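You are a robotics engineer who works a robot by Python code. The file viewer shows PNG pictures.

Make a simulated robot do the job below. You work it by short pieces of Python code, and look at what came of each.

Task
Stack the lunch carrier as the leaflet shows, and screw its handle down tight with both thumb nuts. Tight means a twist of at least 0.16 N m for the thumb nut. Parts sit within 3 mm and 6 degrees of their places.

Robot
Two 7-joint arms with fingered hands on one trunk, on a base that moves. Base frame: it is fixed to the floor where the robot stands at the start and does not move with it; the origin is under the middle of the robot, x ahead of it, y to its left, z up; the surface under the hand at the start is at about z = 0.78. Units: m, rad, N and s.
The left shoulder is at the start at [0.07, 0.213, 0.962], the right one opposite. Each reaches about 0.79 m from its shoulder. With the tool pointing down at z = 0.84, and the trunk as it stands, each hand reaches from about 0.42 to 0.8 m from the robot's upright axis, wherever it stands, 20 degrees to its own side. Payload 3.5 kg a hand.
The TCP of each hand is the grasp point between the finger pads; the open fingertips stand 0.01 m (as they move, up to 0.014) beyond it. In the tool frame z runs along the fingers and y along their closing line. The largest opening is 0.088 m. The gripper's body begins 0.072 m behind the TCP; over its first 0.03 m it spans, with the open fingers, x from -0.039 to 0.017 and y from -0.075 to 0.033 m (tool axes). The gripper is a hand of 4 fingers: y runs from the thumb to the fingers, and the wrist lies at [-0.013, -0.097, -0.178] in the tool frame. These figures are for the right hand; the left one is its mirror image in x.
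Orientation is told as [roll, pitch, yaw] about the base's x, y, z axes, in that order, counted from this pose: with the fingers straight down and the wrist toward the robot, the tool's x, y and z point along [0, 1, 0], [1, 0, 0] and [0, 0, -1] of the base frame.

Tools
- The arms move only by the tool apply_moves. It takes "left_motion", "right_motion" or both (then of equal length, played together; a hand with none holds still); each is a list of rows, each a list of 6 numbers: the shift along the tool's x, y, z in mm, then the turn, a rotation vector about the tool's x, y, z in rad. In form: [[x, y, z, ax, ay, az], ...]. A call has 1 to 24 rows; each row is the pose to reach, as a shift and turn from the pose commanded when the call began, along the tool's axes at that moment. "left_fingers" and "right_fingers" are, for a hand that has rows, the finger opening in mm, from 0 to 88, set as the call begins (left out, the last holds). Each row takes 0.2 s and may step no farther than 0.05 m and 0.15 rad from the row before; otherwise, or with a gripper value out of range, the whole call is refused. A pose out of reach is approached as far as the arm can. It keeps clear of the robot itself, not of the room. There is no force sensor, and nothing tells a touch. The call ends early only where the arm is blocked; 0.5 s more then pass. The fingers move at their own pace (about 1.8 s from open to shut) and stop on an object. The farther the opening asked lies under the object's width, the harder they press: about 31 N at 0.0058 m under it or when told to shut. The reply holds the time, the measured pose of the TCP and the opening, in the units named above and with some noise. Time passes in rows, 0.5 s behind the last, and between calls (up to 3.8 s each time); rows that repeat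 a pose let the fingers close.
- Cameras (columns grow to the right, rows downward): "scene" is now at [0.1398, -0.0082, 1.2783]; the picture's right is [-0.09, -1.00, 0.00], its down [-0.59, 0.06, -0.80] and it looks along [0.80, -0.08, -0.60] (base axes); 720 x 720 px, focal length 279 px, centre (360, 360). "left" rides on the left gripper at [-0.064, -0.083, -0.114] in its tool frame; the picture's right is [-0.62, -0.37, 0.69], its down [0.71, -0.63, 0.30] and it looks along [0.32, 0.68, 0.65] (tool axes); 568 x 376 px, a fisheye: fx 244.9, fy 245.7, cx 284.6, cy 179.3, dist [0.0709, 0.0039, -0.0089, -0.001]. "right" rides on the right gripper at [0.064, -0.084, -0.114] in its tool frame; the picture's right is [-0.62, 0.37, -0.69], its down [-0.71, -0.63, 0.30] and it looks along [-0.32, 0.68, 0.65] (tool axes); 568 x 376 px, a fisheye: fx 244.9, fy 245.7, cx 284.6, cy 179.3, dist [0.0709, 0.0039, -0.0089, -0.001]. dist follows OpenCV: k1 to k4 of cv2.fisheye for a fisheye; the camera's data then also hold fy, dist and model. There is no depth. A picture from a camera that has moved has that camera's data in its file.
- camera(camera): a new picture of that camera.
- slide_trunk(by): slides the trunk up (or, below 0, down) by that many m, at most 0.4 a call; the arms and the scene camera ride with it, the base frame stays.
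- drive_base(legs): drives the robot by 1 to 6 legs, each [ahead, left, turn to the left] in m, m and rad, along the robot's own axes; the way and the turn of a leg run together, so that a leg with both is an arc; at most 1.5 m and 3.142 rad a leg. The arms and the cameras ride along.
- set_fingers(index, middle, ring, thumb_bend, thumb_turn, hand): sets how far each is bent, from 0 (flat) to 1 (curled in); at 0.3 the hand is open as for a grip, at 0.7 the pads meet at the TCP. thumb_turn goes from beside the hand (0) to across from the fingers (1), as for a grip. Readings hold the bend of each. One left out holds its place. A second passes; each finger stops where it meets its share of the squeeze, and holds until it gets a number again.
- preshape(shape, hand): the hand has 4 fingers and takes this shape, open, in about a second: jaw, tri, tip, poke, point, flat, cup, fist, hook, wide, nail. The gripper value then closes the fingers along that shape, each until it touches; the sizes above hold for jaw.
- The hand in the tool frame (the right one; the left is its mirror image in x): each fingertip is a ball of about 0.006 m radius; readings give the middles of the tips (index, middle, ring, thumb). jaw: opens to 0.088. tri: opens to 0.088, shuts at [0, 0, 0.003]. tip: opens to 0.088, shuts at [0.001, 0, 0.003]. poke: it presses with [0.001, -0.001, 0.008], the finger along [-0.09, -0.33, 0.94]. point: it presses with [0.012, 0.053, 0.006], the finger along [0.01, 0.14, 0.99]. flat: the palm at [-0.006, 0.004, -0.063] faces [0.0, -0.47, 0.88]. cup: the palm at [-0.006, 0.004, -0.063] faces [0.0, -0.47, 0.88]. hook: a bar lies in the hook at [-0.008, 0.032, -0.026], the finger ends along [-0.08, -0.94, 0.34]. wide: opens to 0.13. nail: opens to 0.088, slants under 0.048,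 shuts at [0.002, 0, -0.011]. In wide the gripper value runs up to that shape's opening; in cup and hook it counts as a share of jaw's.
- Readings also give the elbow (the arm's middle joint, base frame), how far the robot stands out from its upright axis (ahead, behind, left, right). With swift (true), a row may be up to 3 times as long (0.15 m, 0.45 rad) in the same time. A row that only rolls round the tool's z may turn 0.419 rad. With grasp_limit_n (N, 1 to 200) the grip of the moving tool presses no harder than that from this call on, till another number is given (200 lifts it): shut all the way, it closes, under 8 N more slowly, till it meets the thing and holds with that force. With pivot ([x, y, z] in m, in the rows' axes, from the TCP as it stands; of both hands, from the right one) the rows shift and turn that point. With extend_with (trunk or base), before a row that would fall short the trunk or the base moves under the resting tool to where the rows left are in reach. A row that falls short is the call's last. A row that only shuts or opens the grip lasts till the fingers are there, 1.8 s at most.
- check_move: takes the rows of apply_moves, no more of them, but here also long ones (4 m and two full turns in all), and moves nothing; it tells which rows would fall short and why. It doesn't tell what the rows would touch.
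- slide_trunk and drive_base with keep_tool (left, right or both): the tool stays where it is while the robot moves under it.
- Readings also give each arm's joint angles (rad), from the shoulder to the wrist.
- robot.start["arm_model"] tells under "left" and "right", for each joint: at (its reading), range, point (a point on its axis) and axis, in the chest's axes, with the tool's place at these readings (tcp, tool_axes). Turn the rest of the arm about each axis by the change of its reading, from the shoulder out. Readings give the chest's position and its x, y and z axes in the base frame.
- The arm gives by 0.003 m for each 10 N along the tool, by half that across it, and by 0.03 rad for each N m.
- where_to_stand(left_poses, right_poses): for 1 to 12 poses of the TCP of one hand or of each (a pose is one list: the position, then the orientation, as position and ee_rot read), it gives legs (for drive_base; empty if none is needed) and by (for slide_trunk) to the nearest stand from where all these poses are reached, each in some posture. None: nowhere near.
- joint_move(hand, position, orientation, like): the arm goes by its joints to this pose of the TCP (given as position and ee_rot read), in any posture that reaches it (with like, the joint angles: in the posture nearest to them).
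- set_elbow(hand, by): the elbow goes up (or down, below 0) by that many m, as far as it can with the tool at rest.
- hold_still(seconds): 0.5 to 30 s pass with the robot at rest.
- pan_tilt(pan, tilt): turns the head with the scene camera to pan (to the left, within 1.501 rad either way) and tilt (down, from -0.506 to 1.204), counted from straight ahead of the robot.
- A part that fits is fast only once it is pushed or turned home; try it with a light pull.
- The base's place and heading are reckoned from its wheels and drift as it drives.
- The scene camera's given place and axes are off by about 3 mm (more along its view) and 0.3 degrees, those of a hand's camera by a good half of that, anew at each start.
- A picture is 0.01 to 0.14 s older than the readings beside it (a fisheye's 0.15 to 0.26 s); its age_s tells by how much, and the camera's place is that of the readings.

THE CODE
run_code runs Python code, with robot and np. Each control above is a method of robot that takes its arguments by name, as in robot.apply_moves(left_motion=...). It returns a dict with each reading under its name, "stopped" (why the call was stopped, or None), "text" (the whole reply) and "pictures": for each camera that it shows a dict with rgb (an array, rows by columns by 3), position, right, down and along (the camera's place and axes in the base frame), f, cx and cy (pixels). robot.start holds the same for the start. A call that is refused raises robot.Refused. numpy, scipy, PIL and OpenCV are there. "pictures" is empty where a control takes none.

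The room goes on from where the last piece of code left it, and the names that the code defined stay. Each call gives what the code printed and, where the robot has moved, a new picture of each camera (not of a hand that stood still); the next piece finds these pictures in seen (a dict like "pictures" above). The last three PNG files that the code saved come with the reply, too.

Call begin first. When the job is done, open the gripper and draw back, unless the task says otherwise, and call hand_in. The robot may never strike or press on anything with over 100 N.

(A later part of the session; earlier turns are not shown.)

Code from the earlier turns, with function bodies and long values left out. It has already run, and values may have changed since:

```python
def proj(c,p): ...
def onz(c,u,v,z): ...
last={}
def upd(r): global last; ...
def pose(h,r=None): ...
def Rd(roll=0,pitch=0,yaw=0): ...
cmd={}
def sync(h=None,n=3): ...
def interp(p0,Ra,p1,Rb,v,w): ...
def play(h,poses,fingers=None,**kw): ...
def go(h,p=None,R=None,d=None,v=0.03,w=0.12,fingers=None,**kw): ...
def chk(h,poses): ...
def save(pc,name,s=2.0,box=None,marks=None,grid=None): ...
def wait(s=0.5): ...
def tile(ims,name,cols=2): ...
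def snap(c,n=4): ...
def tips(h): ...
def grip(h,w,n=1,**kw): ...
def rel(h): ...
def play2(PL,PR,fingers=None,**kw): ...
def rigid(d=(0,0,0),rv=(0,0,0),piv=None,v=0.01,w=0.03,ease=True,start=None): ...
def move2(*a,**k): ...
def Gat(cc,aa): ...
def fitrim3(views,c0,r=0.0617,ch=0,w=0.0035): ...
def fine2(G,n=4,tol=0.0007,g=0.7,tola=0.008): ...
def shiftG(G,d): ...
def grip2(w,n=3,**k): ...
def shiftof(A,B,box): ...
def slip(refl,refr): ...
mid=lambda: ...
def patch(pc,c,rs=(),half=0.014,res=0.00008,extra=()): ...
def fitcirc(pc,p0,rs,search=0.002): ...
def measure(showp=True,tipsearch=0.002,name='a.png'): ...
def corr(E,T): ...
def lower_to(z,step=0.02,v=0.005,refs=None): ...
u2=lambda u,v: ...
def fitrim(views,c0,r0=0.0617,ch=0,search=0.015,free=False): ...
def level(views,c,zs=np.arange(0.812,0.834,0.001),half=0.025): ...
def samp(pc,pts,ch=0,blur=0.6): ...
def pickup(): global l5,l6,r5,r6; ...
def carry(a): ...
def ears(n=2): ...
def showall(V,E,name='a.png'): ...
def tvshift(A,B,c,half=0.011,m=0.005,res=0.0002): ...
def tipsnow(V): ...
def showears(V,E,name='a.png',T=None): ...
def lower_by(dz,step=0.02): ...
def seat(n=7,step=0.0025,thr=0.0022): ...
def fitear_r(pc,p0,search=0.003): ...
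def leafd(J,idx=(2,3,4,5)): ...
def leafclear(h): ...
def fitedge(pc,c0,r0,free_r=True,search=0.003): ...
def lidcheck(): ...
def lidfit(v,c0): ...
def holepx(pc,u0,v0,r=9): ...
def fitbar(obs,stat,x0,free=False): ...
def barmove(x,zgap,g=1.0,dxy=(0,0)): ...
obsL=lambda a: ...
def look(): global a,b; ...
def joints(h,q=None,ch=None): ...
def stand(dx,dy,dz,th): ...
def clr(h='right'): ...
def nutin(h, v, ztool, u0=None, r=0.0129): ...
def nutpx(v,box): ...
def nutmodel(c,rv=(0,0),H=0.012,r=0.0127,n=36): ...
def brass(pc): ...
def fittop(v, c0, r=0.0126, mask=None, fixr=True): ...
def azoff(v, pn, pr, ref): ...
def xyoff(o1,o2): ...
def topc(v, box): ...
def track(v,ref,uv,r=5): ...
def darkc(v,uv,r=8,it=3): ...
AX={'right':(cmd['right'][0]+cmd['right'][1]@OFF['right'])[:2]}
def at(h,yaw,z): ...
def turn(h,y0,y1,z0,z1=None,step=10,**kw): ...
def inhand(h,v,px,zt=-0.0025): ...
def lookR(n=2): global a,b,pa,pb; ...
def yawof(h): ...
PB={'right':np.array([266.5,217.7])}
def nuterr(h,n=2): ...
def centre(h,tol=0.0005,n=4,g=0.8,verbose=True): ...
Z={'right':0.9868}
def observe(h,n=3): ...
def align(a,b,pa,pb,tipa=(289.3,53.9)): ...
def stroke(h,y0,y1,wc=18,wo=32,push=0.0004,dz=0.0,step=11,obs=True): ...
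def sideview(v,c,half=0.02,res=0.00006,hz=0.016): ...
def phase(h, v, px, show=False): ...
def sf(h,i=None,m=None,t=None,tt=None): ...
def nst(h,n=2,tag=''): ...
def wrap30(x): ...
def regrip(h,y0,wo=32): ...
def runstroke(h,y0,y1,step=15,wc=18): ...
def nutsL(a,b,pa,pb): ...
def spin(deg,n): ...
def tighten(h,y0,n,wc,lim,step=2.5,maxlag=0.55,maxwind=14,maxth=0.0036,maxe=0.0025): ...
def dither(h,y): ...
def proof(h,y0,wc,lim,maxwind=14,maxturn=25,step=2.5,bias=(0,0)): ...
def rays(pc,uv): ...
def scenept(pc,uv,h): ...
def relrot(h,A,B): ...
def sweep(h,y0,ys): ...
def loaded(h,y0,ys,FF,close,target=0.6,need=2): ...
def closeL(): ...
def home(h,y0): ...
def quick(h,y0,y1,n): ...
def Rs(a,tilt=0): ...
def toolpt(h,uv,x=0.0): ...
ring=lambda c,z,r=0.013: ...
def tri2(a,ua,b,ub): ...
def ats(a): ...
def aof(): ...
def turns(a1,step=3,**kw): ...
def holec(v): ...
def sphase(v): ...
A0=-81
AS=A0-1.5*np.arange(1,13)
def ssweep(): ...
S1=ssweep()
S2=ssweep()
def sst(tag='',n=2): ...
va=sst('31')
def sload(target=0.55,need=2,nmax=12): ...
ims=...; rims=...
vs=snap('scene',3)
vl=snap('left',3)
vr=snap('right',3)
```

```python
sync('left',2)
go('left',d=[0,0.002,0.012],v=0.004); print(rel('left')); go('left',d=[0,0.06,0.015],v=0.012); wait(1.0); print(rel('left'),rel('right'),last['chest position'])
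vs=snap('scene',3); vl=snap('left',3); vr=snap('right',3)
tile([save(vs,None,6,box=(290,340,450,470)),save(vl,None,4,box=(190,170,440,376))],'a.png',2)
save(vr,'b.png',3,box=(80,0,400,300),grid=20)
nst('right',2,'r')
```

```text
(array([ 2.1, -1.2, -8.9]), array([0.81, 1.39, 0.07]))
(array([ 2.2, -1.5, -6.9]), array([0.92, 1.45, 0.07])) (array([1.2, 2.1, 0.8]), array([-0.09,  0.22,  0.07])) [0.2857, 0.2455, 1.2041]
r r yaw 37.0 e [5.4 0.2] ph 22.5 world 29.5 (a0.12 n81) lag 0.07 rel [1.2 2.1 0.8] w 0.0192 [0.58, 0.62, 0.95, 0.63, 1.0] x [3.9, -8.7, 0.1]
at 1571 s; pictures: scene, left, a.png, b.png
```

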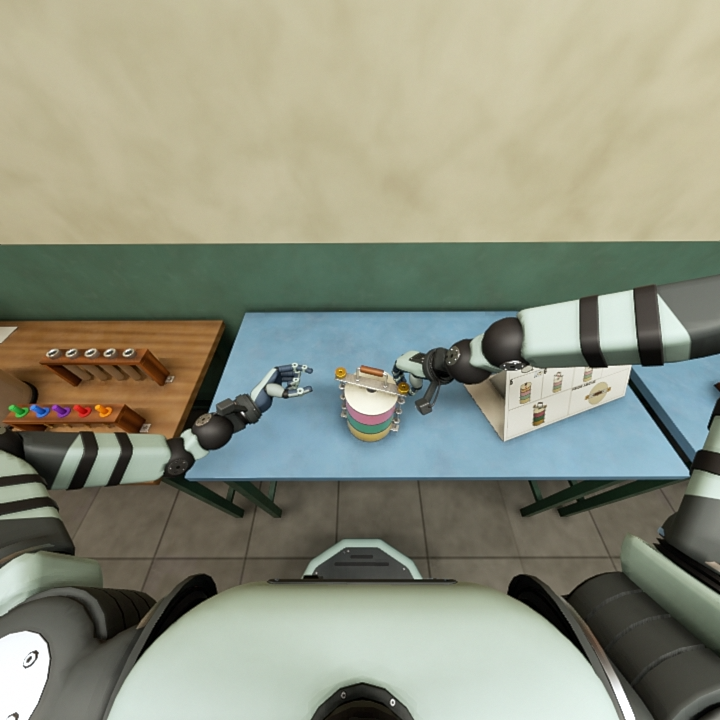

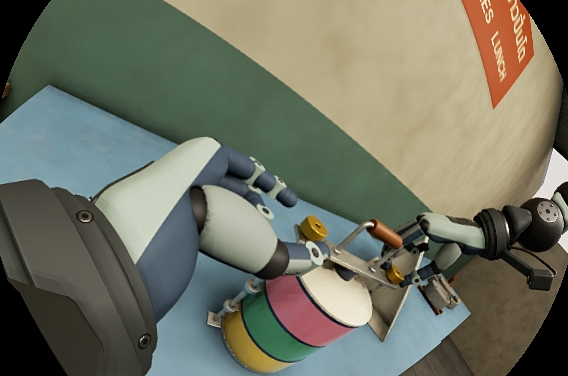

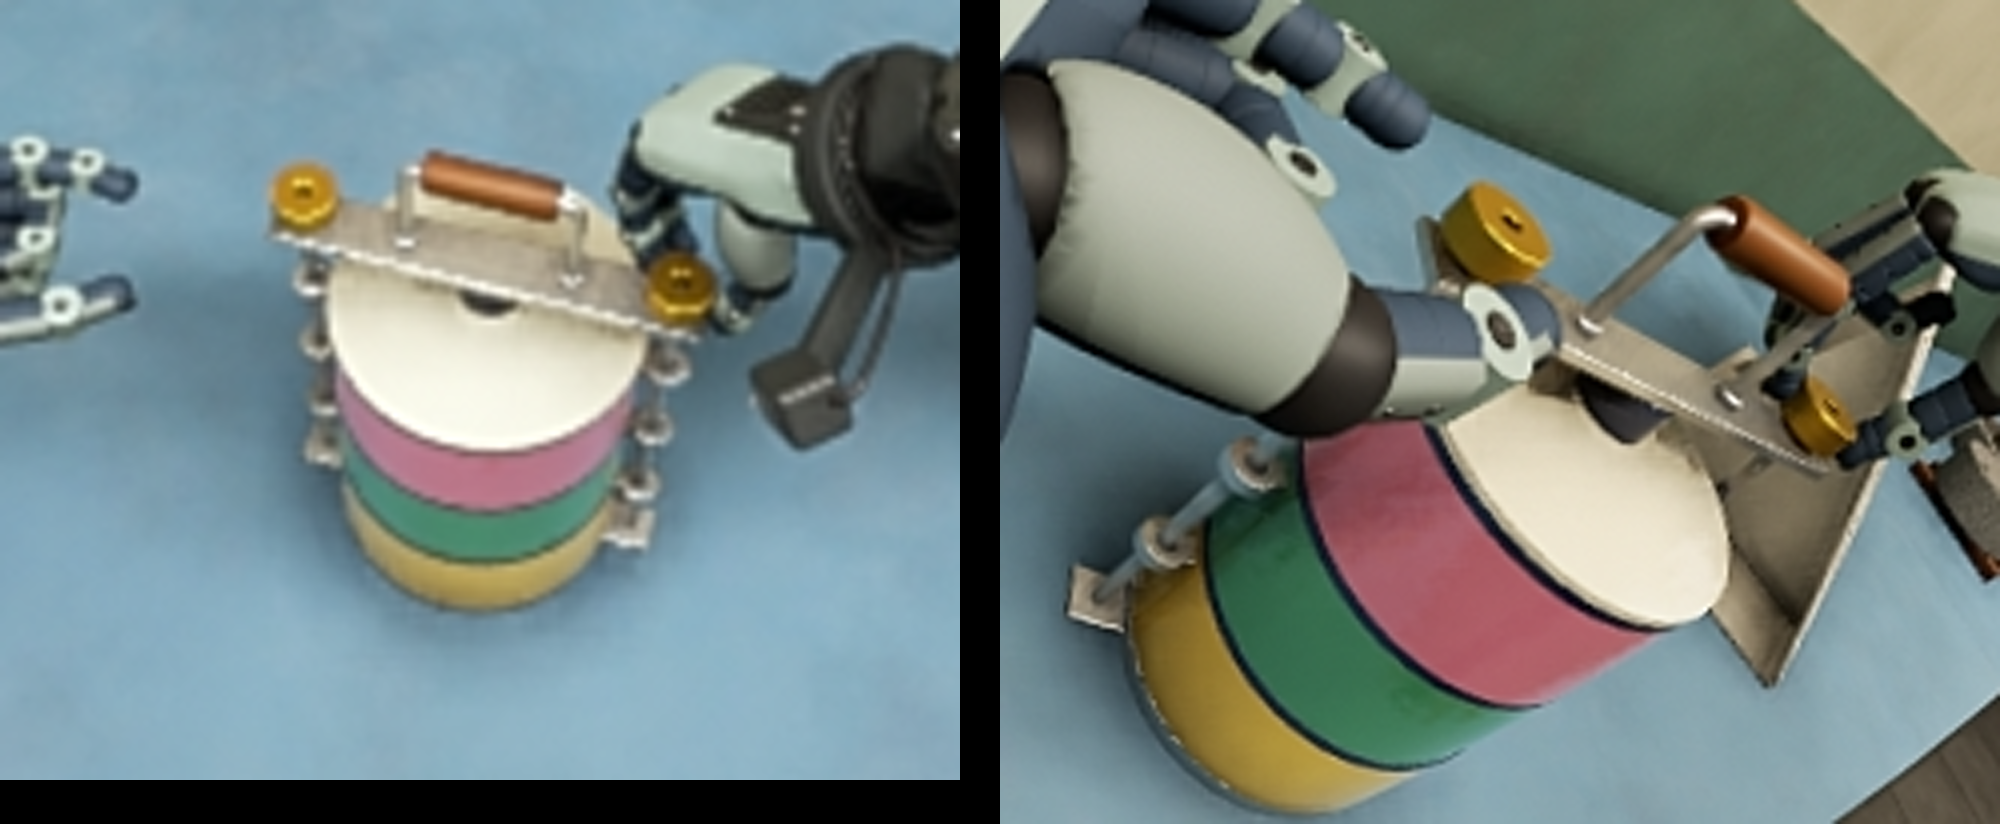

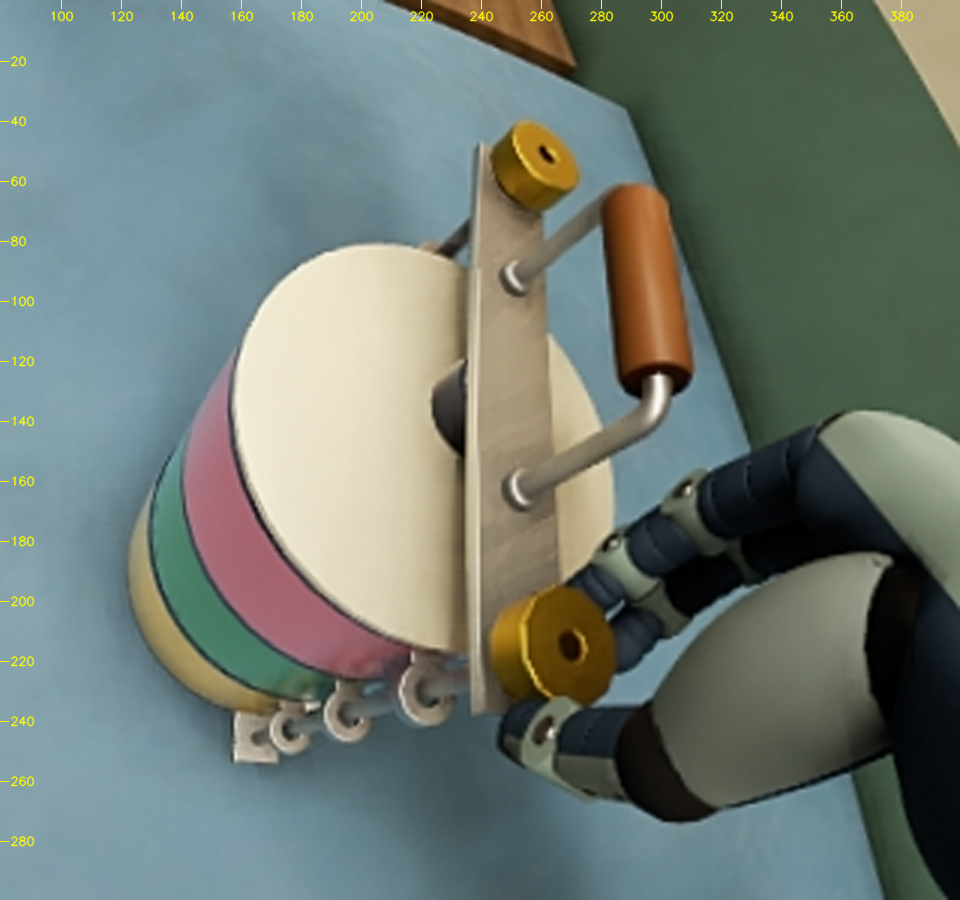

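```python
sync('left',2)
grip('right',34,4); wait(0.5); nst('right',2,'open'); print(rel('right'))
vr=snap('right',3); vs=snap('scene',3); vl=snap('left',3)
pL=onz(vr,*darkc(vr,(262,51),5),0.987); pR=onz(vr,*darkc(vr,PB['right'],8),0.987); print(pL,pR,np.degrees(np.arctan2(pR[0]-pL[0],pL[1]-pR[1])))
print(onz(vl,*darkc(vl,(318,225),4),0.987))
h='left'
go(h,p=[0.50,0.21,1.05],v=0.025)
upd(robot.preshape(shape='tri',hand='left')); grip(h,36,3)
ps=interp(*cmd[h],np.array([0.52,0.20,1.06]),Rd(0,0,-20),0.03,0.11); print(chk(h,ps)); play(h,ps); clr('left'); print(last['left_joint angles'])
```

```text
open r yaw 37.0 e [5.1 0.8] ph 20.4 world 27.4 (a0.09 n110) lag 0.07 rel [1.  2.1 0.5] w 0.0355 [0.54, 0.55, 0.95, 0.52, 1.0] x [7.0, -6.9, 0.1]
(array([1. , 2.1, 0.5]), array([-0.09,  0.22,  0.07]))
[0.5237 0.0947 0.987 ] [ 0.4832 -0.0417  0.987 ] -16.530665073268704
[0.526  0.0985 0.987 ]
every row is in reach
left fingertips at the last pose, as now bent (base frame): [[0.804, 0.145, 1.055], [0.813, 0.155, 1.055], [0.803, 0.186, 1.104], [0.775, 0.185, 1.055]]
tcp [0.521 0.2   1.06 ] elbow [0.261 0.409 1.401] leaf 0.545 handle 0.251 chest z 1.202
[2.548, 0.578, 0.604, 2.122, 0.553, 0.052, -0.524]
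at 1582 s; pictures: scene, right, left
```

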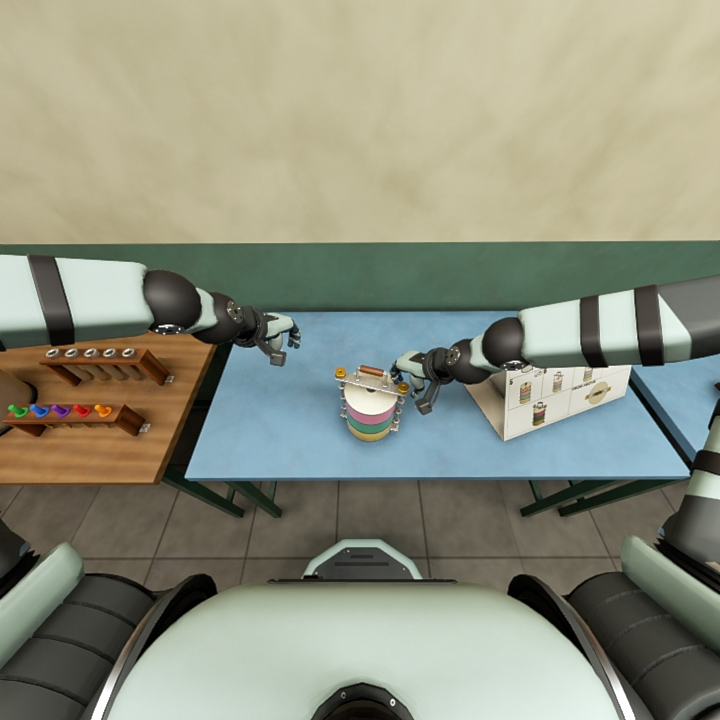

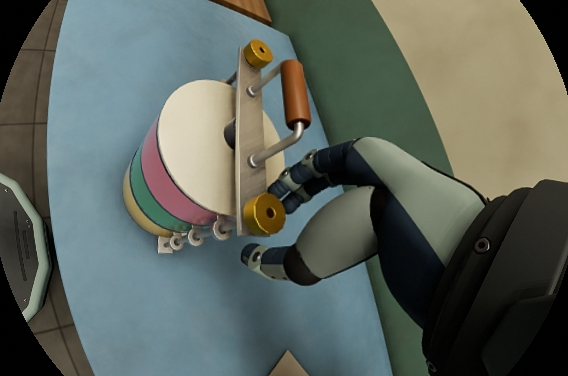

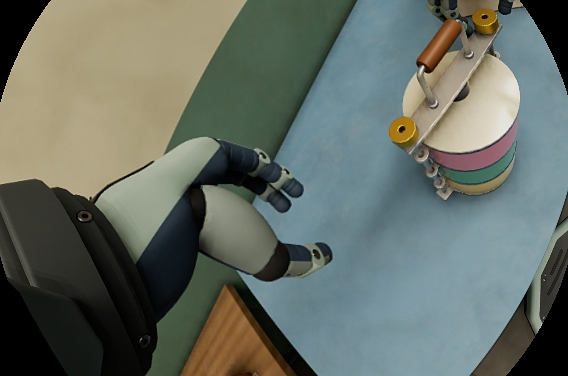

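```python
h='right'
AX[h]=AX[h]+cmd[h][1][:2,:2]@np.array([0.0045,0.0005]); play(h,[at(h,37,Z[h])]); PB[h]=np.array([275.,220.]); turn(h,37,21,Z[h],step=5); wait(0.5); nst(h,2,'r')
h='left'; AX[h]=np.array([0.524,0.0955])
go(h,p=[0.524,0.0955,1.06],v=0.03); go(h,*at(h,-20,1.012),v=0.015); wait(0.7)
vl=snap('left',3); px=darkc(vl,proj(vl,[0.525,0.097,0.987]),7); print(px,onz(vl,*px,0.987),rel(h))
save(vl,'a.png',4,box=(200,110,440,320),marks=[px,tips(h)[[0,1,3]]*[1,1,0]+[0,0,0.987]])
```

```text
r r yaw 21.0 e [ 0.9 -0.9] ph 8.9 world 29.9 (a0.16 n129) lag -0.09 rel [0.3 1.6 0.9] w 0.0355 [0.54, 0.55, 0.95, 0.52, 1.0] x [7.0, -6.9, 0.1]
[318.51 226.42] [0.5265 0.0989 0.987 ] (array([-0.3,  0.3,  0. ]), array([-0.19, -0.36, -0.17]))
at 1588 s; pictures: scene, right, left, a.png
```

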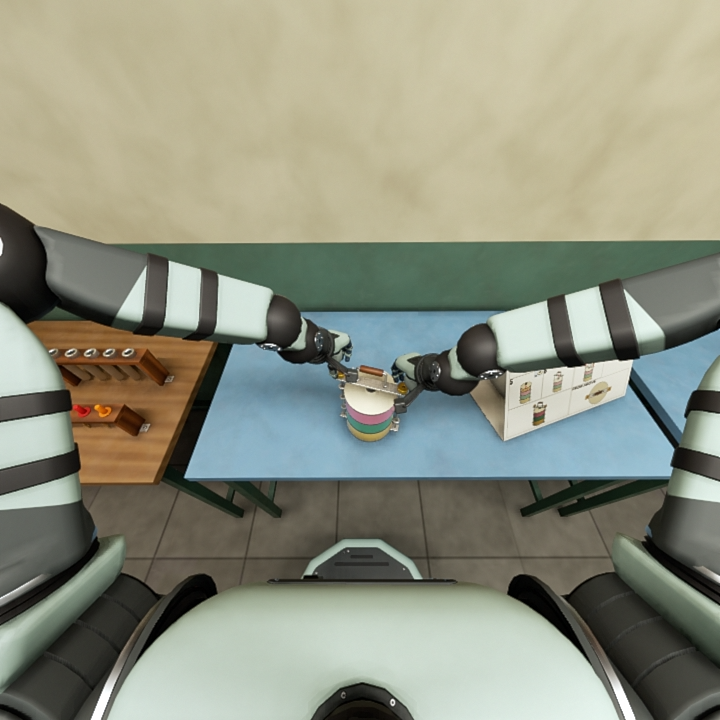

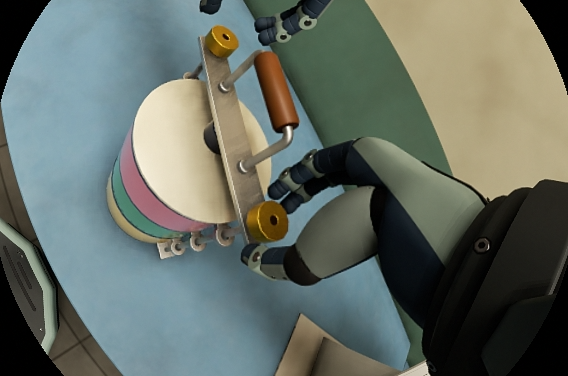

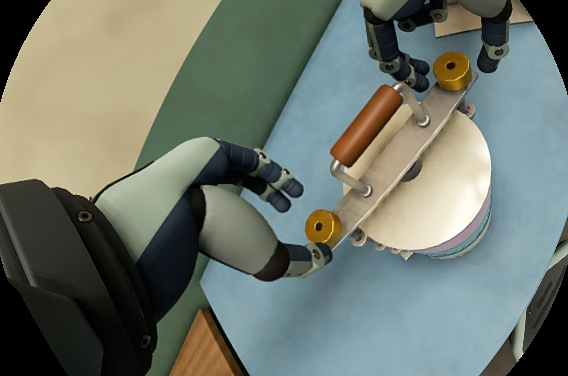

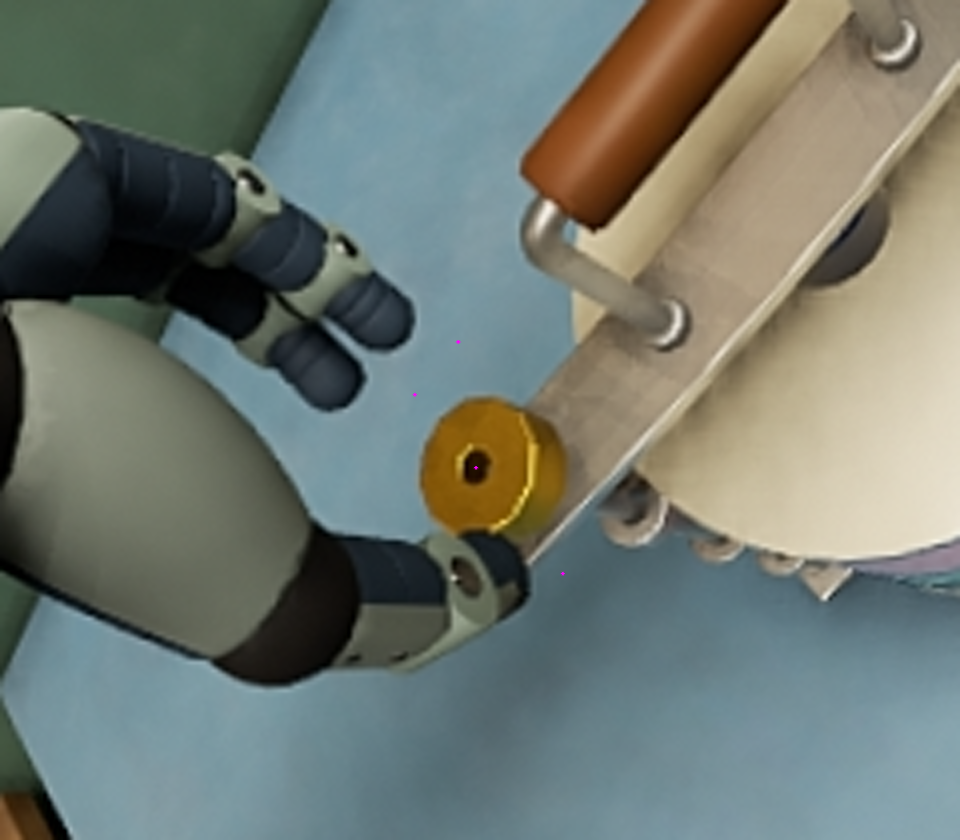

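```python
h='left'; AX[h]=np.array([0.5258,0.098]); play(h,[at(h,-20,1.012)])
turn(h,-20,-20,1.012,1.0); turn(h,-20,-20,1.0,0.991); turn(h,-20,-20,0.991,Z[h]); wait(0.7)
PB[h]=np.array([296.,220.]); nst(h,3,'l'); regrip(h,-20); wait(0.5); nst(h,3,'l')
regrip('right',21); wait(0.5); nst('right',3,'r'); print(AX, np.degrees(np.arctan2(AX['right'][0]-AX['left'][0],AX['left'][1]-AX['right'][1])))
vl=snap('left',3); vr=snap('right',3)
tile([save(vl,None,5,box=(230,150,380,290)),save(vr,None,5,box=(190,150,340,290))],'a.png',2)
```

```text
l l yaw -20.0 e [0.2 2.1] ph 4.1 world 14.1 (a0.12 n109) lag -0.17 rel [-0.2  1.4 -0.5] w 0.0358 [0.53, 0.54, 0.95, 0.54, 1.0] x [-6.6, 6.9, 0.5]
l l yaw -20.0 e [-0.4 -0.8] ph 2.0 world 12.0 (a0.10 n110) lag -0.17 rel [ 1.7  0.8 -0.6] w 0.0315 [0.55, 0.55, 0.95, 0.54, 1.0] x [-6.9, 7.1, -0.2]
r r yaw 21.0 e [0.1 0.6] ph 7.1 world 28.1 (a0.13 n130) lag -0.09 rel [ 0.5 -0.6  0. ] w 0.0325 [0.55, 0.55, 0.95, 0.56, 1.0] x [7.2, -7.1, 0.1]
{'right': array([ 0.4862, -0.0417]), 'left': array([0.5277, 0.0975])} -16.62383781692083
at 1597 s; pictures: scene, right, left, a.png
```

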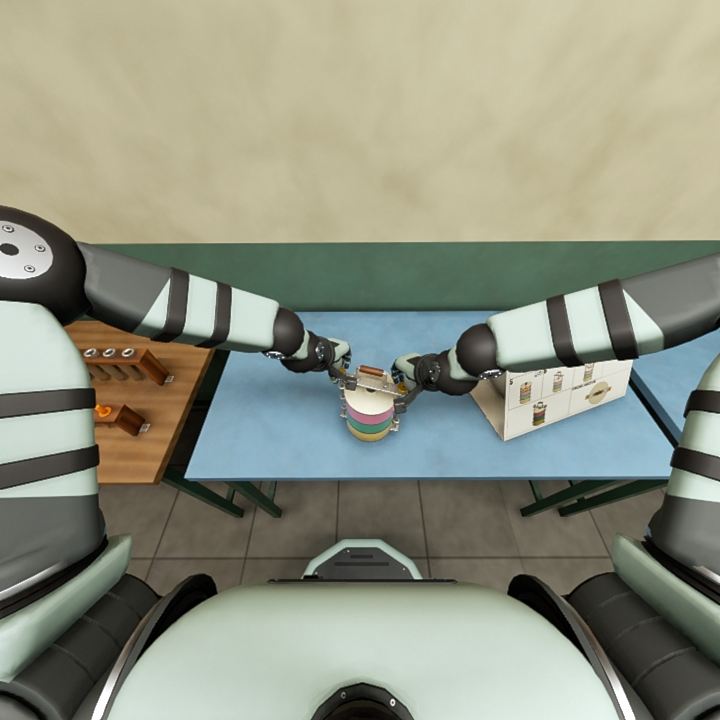

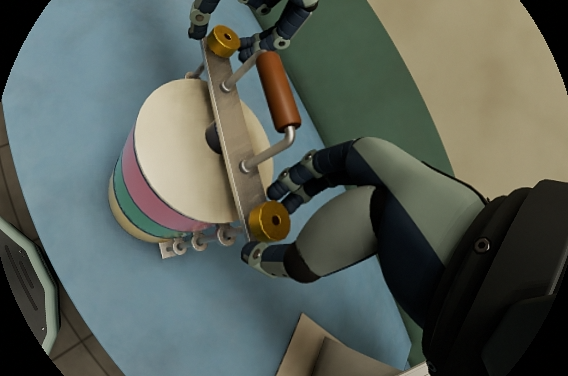

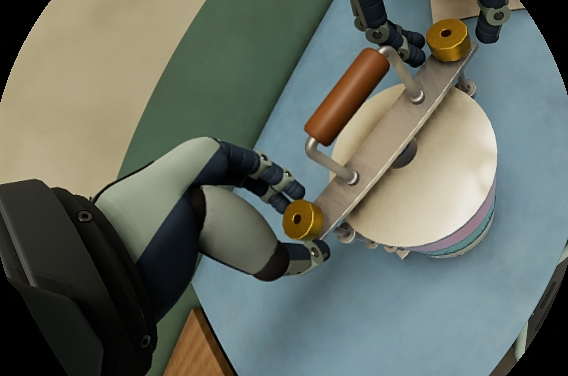

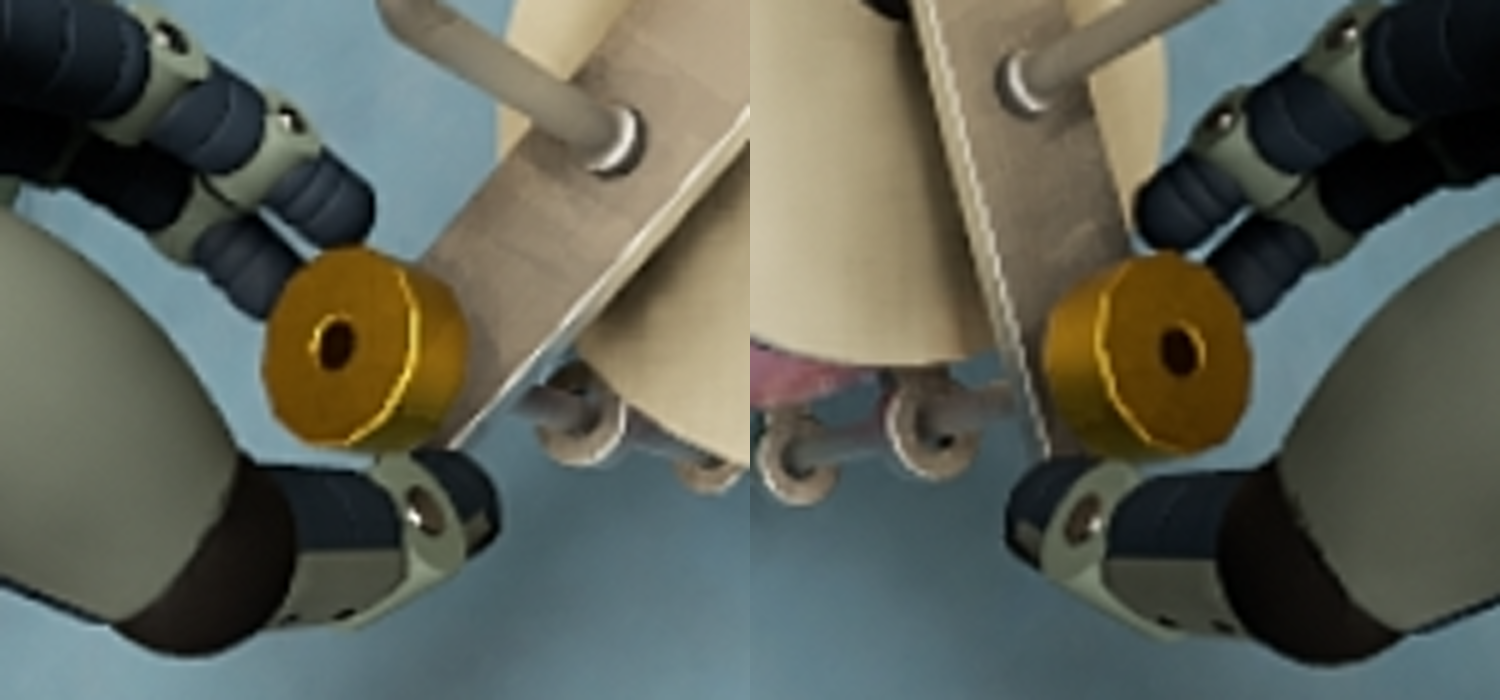

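```python
grip('left',19,4,grasp_limit_n=10); grip('right',19,4,grasp_limit_n=10)
nst('left',2,'held'); nst('right',2,'held')
spin(8.3,6); wait(0.5); nst('left',2,'half'); nst('right',2,'half')
spin(8.8,6); wait(0.5); nst('left',2,'done'); nst('right',2,'done')
grip('left',32,3); grip('right',32,3); wait(0.5); el=nst('left',3,'open')[0]; er=nst('right',3,'open')[0]
PLn=AX['left']+cmd['left'][1][:2,:2]@el; PRn=AX['right']+cmd['right'][1][:2,:2]@er; print(PLn,PRn,np.degrees(np.arctan2(PRn[0]-PLn[0],PLn[1]-PRn[1])))
```

```text
held l yaw -20.0 e [-0.6 -0.8] ph 6.2 world 16.2 (a0.09 n94) lag -0.17 rel [ 1.7  1.1 -0.5] w 0.021 [0.61, 0.63, 1.0, 0.6, 1.0] x [-6.7, 6.8, -0.1]
held r yaw 21.0 e [0.  0.8] ph 8.2 world 29.2 (a0.10 n104) lag -0.09 rel [ 0.3 -0.4  0. ] w 0.0207 [0.61, 0.61, 1.0, 0.61, 1.0] x [6.4, -7.8, 0.3]
half l yaw -11.7 e [-0.3  0.6] ph 3.9 world 22.2 (a0.10 n94) lag -0.28 rel [ 2.7  0.8 -0.1] w 0.0209 [0.61, 0.63, 1.0, 0.6, 1.0] x [-7.7, 8.4, -0.1]
half r yaw 29.3 e [ 1.3 -0.7] ph 7.9 world 7.2 (a0.09 n106) lag -0.37 rel [-0.5 -0.3  0.5] w 0.0189 [0.61, 0.62, 1.0, 0.61, 1.0] x [6.8, -6.9, -0.2]
done l yaw -2.9 e [-0.   0.8] ph 2.8 world 29.9 (a0.09 n97) lag -0.31 rel [ 1.9 -0.4 -0.8] w 0.0208 [0.6, 0.63, 1.0, 0.6, 1.0] x [-7.5, 8.4, -0.4]
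done r yaw 38.1 e [ 1.5 -1.4] ph 7.8 world 15.9 (a0.09 n106) lag -0.34 rel [ 0.6 -0.1  0.4] w 0.0186 [0.61, 0.63, 0.99, 0.6, 1.0] x [6.7, -6.7, -0.2]
open l yaw -2.9 e [0.8 2.2] ph 1.5 world 28.6 (a0.10 n118) lag -0.31 rel [ 0.3 -0.9 -0.4] w 0.0326 [0.55, 0.56, 0.95, 0.54, 1.0] x [-6.8, 8.1, -0.6]
open r yaw 38.1 e [ 1.3 -2.1] ph 6.4 world 14.5 (a0.16 n125) lag -0.34 rel [ 1.1  0.  -0.6] w 0.0298 [0.55, 0.55, 0.95, 0.57, 1.0] x [7.8, -7.8, -0.1]
[0.5086 0.1013] [ 0.505 -0.045] -1.388611864587054
at 1609 s; pictures: scene, right, left
```

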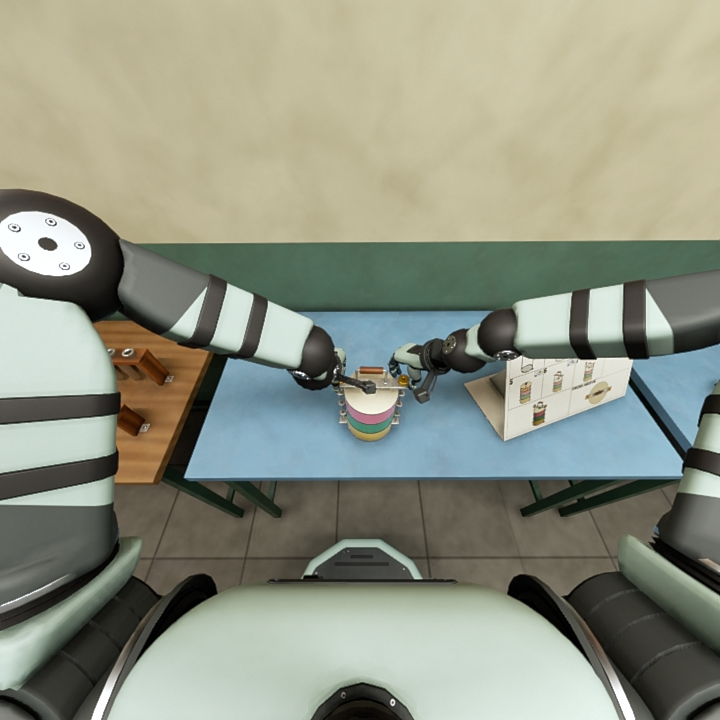

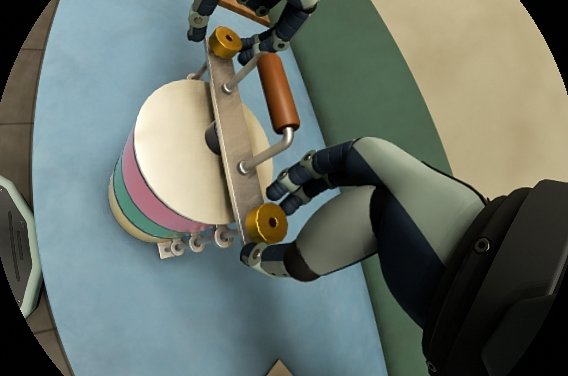

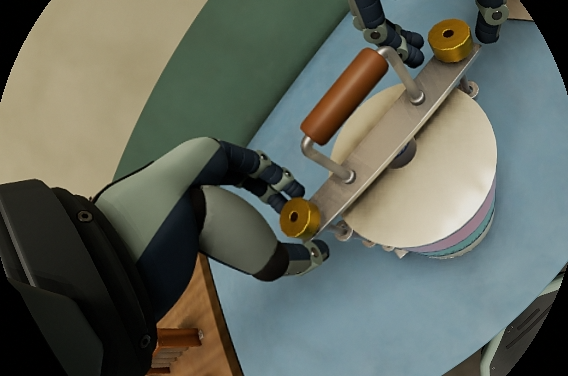

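```python
regrip('right',36); wait(0.5); sf('right',0.59,0.59,0.585); sf('right',0.625,0.625,0.615); wait(0.5); nst('right',2,'steady')
h='left'; regrip(h,3); wait(0.5)
def bias(h,y0,tg):
    for i in range(3):
        home(h,y0); e,_=nuterr(h,3); d=e-np.array(tg)
        if np.linalg.norm(d)<0.0008: break
        AX[h]=AX[h]+0.6*cmd[h][1][:2,:2]@d
    return e
print(bias(h,3,(-0.0013,0)))
def spring(h,y0,wind,wc,lim,tag=''):
    home(h,y0); eo,pho,_,vo=nst(h,4,'open ')
    if wc is not None: grip(h,wc,4,grasp_limit_n=lim)
    n=int(np.ceil((wind-3)/4)); seq=[(wind-3)*i/n for i in range(1,n+1)]+[wind-1,wind,wind]
    try:
        play(h,[at(h,y0-s,Z[h]) for s in seq]); r1=rel(h)[1][2]; T=(np.array(last[h+'_fingertips'])[[0,1,3]]*1000).round(1); w=last[h+'_width']; v1=snap(h,1)
    finally:
        grip(h,32,3)
    wait(0.5); r0=rel(h)[1][2]; v0=snap(h,2); c=relrot(h,v0,v1)
    out='%s wind %.0f: spring-back cam %s mm %s read %.2f -> %.2f N m; w %s tips %s'%(tag,wind,c[0].round(2),c[1].round(1),r1-r0,np.radians(c[0][2])/0.03,w,T[:,:2].tolist())
    try:
        p1=phase(h,v1,darkc(v1,PB[h],8))[0]; p0=phase(h,v0,darkc(v0,PB[h],8))[0]; out+=' phase lag loaded %.1f open %.1f'%((p1-pho)%30,(p0-pho)%30)
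    except Exception as ex: out+=' no phase'
    print(out); return vo,v1,v0
for k in range(2): spring(h,3,12,None,None,'control')
```

```text
steady r yaw 36.0 e [-0.3  0.5] ph 9.0 world 15.0 (a0.08 n98) lag -0.08 rel [ 2.  -0.1 -2. ] w 0.0189 [0.61, 0.62, 0.95, 0.59, 1.0] x [6.4, -7.8, 1.0]
[-0.0007 -0.0003]
open  l yaw 3.0 e [-0.5  0.6] ph 27.7 world 0.7 (a0.08 n114) lag -0.02 rel [-0.5  0.9 -1.3] w 0.0326 [0.55, 0.56, 0.95, 0.54, 1.0] x [-6.8, 8.1, -0.6]
control wind 12: spring-back cam [ 0.01 -0.04 -0.13] mm [-0.6 -0.  -0.5] read -0.06 -> -0.07 N m; w 0.0326 tips [[-6.8, 22.3], [8.1, 22.0], [-0.6, -22.6]] phase lag loaded 10.0 open 11.2
open  l yaw 3.0 e [-0.4  0.5] ph 26.8 world 29.8 (a0.07 n114) lag 0.09 rel [ 0.4 -0.8 -1.7] w 0.0326 [0.55, 0.56, 0.95, 0.54, 1.0] x [-6.8, 8.1, -0.6]
control wind 12: spring-back cam [ 0.04 -0.03  0.17] mm [-0.   0.5  0.7] read 0.00 -> 0.10 N m; w 0.0326 tips [[-6.8, 22.3], [8.1, 22.0], [-0.6, -22.6]] phase lag loaded 11.7 open 10.7
at 1631 s; pictures: scene, right, left
```

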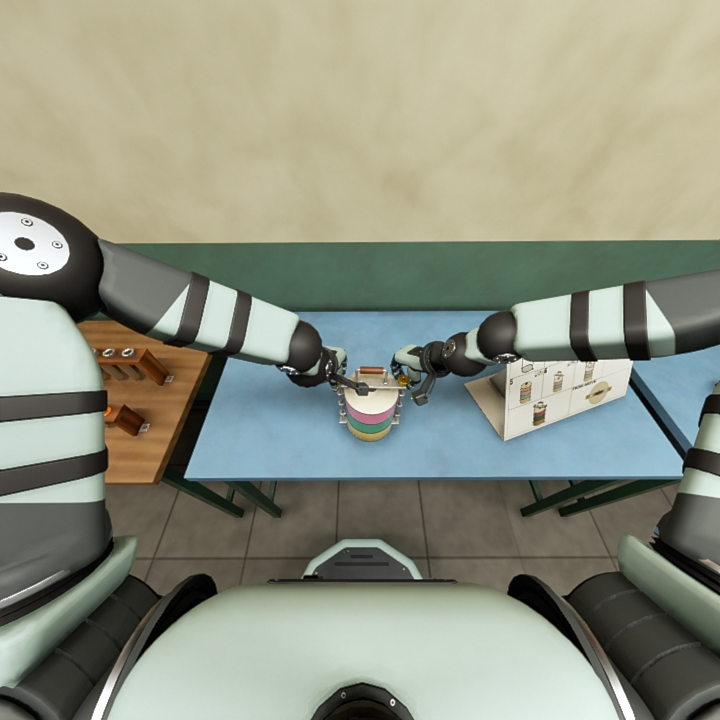

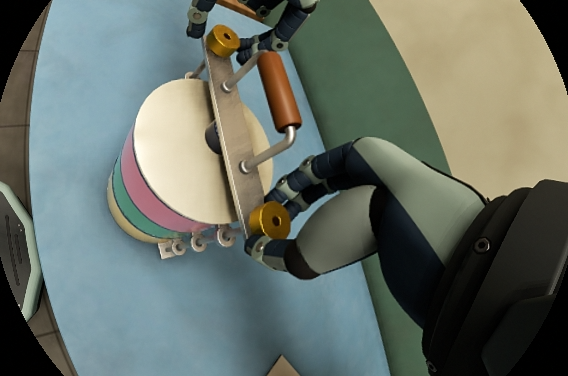

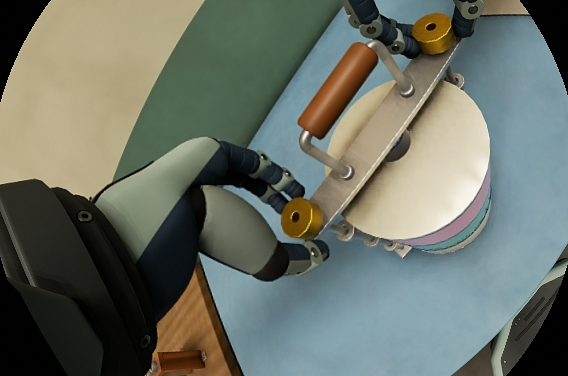

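```python
AX[h]=AX[h]+cmd[h][1][:2,:2]@np.array([0.0008,0.0002])
o=spring(h,3,11,14,25,'25N')
tile([save(v,None,5,box=(255,175,345,270)) for v in o],'a.png',3)
nst('right',2,'steady')
```

```text
open  l yaw 3.0 e [-2.  -1.1] ph 27.8 world 0.8 (a0.09 n115) lag 0.09 rel [ 1.   0.4 -2. ] w 0.0326 [0.55, 0.56, 0.95, 0.54, 1.0] x [-6.8, 8.1, -0.6]
25N wind 11: spring-back cam [0.05 0.01 0.15] mm [0.5 0.3 0.8] read 0.05 -> 0.09 N m; w 0.0161 tips [[-8.1, 15.8], [8.4, 10.2], [-1.5, -16.3]] phase lag loaded 11.6 open 9.8
steady r yaw 36.0 e [-0.4  0.2] ph 8.8 world 14.8 (a0.08 n101) lag -0.08 rel [ 1.8  0.  -1.8] w 0.019 [0.61, 0.62, 0.95, 0.59, 1.0] x [6.4, -7.8, -0.3]
at 1638 s; pictures: scene, a.png
```

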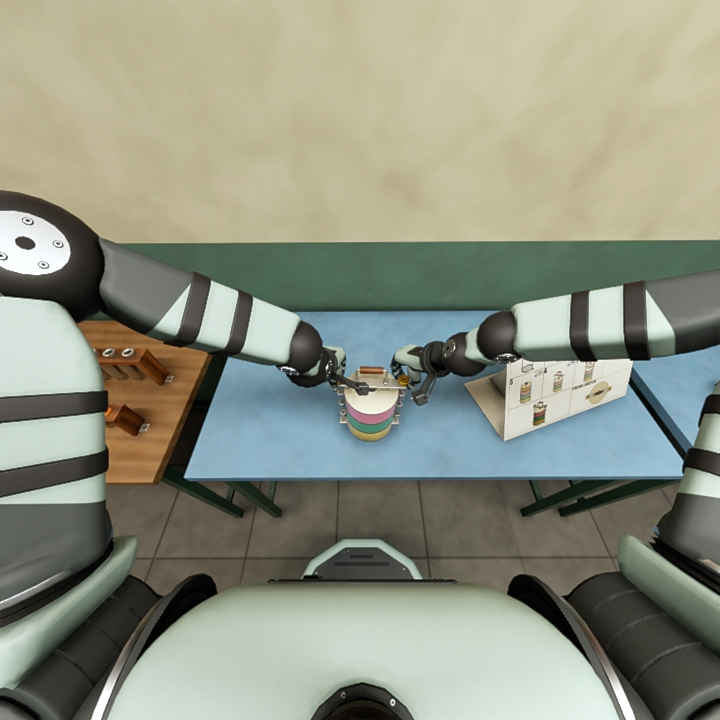

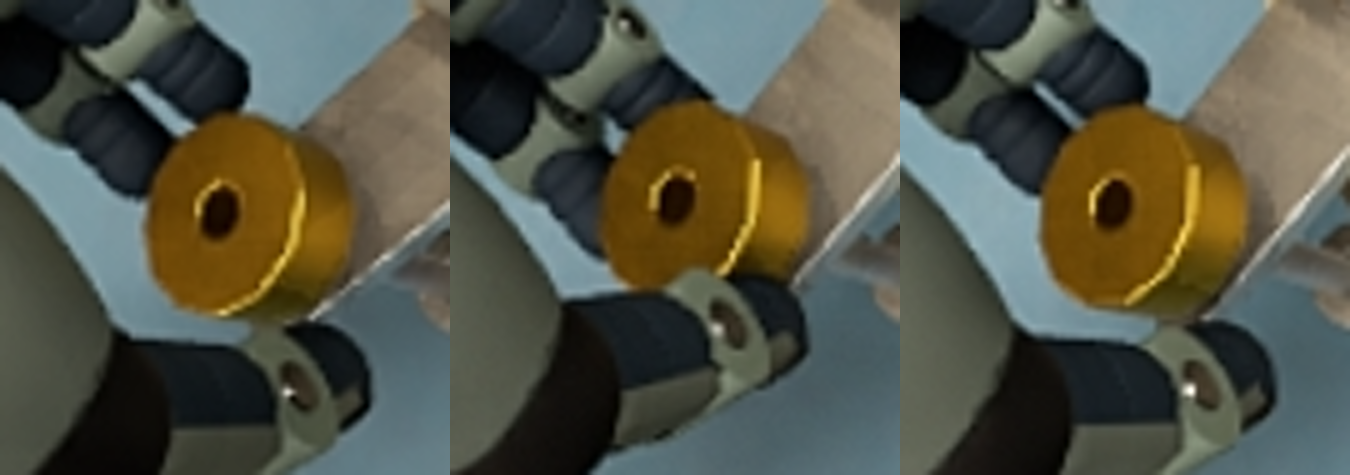

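```python
def wph(h,y0,n=3):
    out=[]
    for k in range(n):
        turn(h,yawof(h),y0+2*(k-(n-1)/2),Z[h],step=10); wait(0.5); e,v=nuterr(h,3); out.append(phase(h,v,PB[h])[0]+yawof(h))
    m=np.degrees(np.angle(np.mean(np.exp(1j*np.radians(np.array(out))*12))))/12%30
    return round(m,1),np.round(np.array(out)%30,1),(e*1000).round(1)
def brisk(h,y0,wind,wc,lim,nrow=2,pre=3,tag=''):
    home(h,y0)
    if wc is not None: grip(h,25,2,grasp_limit_n=lim)
    try:
        play(h,[at(h,y0,Z[h])]*pre+[at(h,y0-wind*i/nrow,Z[h]) for i in range(1,nrow+1)],fingers=wc)
        r1=rel(h)[1][2]; T=(np.array(last[h+'_fingertips'])[[0,1,3]]*1000).round(1); w=last[h+'_width']; v1=snap(h,1)
    finally:
        grip(h,32,3)
    wait(0.5); r0=rel(h)[1][2]; v0=snap(h,1)
    print('%s wind %.0f: loaded %.2f open %.2f; w %s tips %s'%(tag,wind,r1,r0,w,T[:,:2].tolist()))
    return v1,v0
AX[h]=AX[h]+cmd[h][1][:2,:2]@np.array([-0.0006,-0.0004])
print('before',wph(h,1))
for k in range(2): brisk(h,3,13,None,None,tag='control')
o=brisk(h,3,13,14,25,tag='25N'); print('after',wph(h,1))
tile([save(v,None,5,box=(255,175,345,270)) for v in o],'a.png',3)
nst('right',2,'steady')
```

```text
before (np.float64(29.6), array([ 0.1, 29.7, 28.9]), array([-0.7,  0.9]))
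control wind 13: loaded -0.43 open -0.20; w 0.0321 tips [[-6.9, 21.9], [7.1, 22.1], [0.4, -22.9]]
control wind 13: loaded -0.08 open -0.20; w 0.0321 tips [[-6.9, 21.9], [7.1, 22.1], [0.4, -22.9]]
25N wind 13: loaded -0.03 open -0.14; w 0.0161 tips [[-8.5, 16.0], [8.2, 12.3], [-2.7, -15.7]]
after (np.float64(29.4), array([29.8, 28.8, 29.6]), array([-1.7, -0.3]))
steady r yaw 36.0 e [-0.3  0.1] ph 8.1 world 14.1 (a0.10 n100) lag -0.08 rel [ 1.7 -0.  -1.6] w 0.0189 [0.61, 0.62, 0.95, 0.59, 1.0] x [6.4, -7.8, 0.8]
at 1661 s; pictures: scene, left, a.png
```

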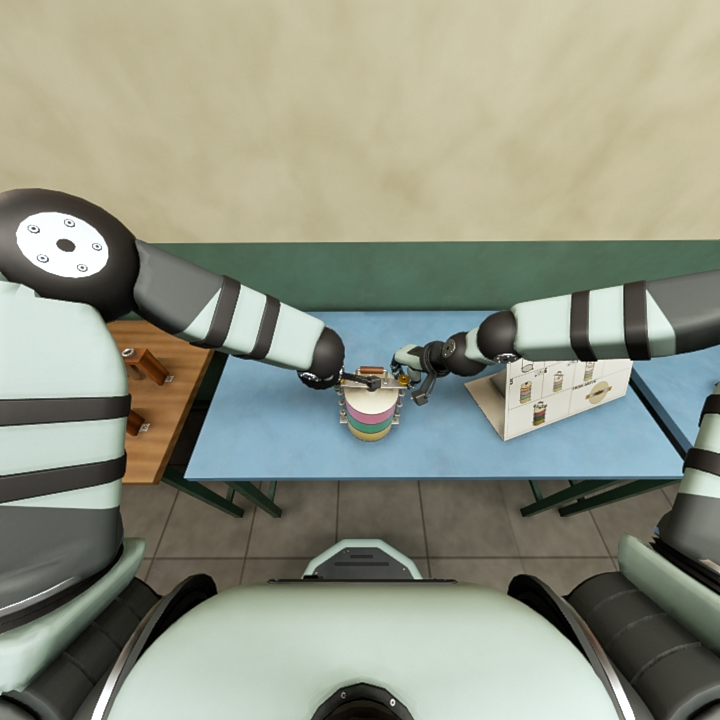

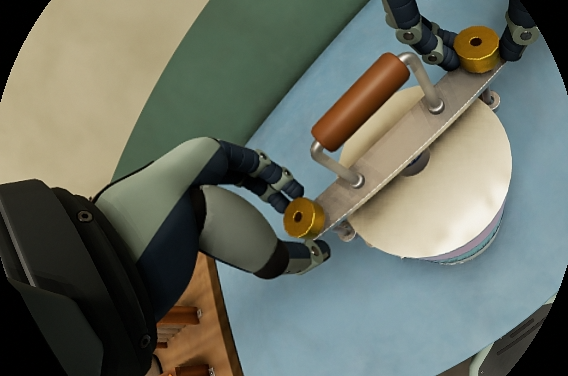

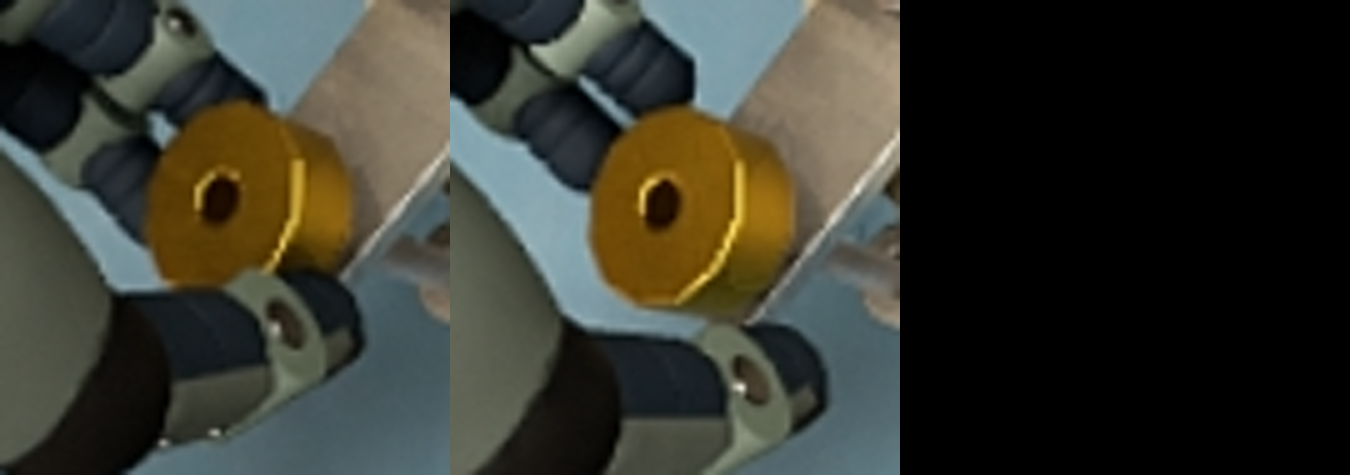

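```python
grip('right',32,3)
regrip('left',-36); wait(0.5); grip('left',22,3,grasp_limit_n=14); sf('left',0.625,0.625,0.615); wait(0.5); nst('left',2,'steady')
h='right'; regrip(h,20); print(bias(h,20,(0.0,0)))
print('before',wph(h,18))
spring(h,20,10,None,None,'control')
o=spring(h,20,10,15,22,'22N'); print('after',wph(h,18))
tile([save(v,None,5,box=(225,175,315,270)) for v in o],'a.png',3)
nst('left',2,'steady')
```

```text
steady l yaw -36.0 e [ 1.3 -0.4] ph 6.8 world 0.8 (a0.07 n102) lag 0.08 rel [-0.3 -0.4 -0.8] w 0.0194 [0.6, 0.62, 1.0, 0.64, 1.0] x [-2.4, 11.0, 1.7]
[-0.0002  0.0007]
before (np.float64(15.7), array([16.5, 16.3, 14.3]), array([-0.5,  0.3]))
open  r yaw 20.0 e [-1.1  0.8] ph 25.9 world 15.9 (a0.10 n125) lag 0.11 rel [0.2 0.6 0.2] w 0.0322 [0.55, 0.56, 0.95, 0.54, 1.0] x [7.0, -6.9, 0.4]
control wind 10: spring-back cam [ 0.   -0.04  0.64] mm [ 0.2  0.4 -0. ] read 0.00 -> 0.37 N m; w 0.0322 tips [[7.0, 21.9], [-6.9, 21.5], [0.4, -23.1]] phase lag loaded 10.1 open 10.2
open  r yaw 20.0 e [-1.   0.5] ph 24.7 world 14.7 (a0.11 n123) lag 0.17 rel [0.9 1.3 0. ] w 0.0322 [0.55, 0.56, 0.95, 0.54, 1.0] x [7.0, -6.9, 0.4]
22N wind 10: spring-back cam [ 0.21 -0.04  0.42] mm [-0.6  0.6 -0.5] read 0.23 -> 0.24 N m; w 0.0179 tips [[7.2, 14.3], [-8.1, 15.9], [-1.8, -15.6]] phase lag loaded 9.2 open 10.8
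after (np.float64(15.1), array([14.6, 16.1, 14.5]), array([-1.7, -0. ]))
steady l yaw -36.0 e [ 0.9 -0. ] ph 6.6 world 0.6 (a0.10 n110) lag 0.02 rel [ 1.  -0.5 -1.4] w 0.0196 [0.61, 0.62, 1.0, 0.57, 1.0] x [-3.9, 8.6, 0.9]
at 1690 s; pictures: scene, right, left, a.png
```

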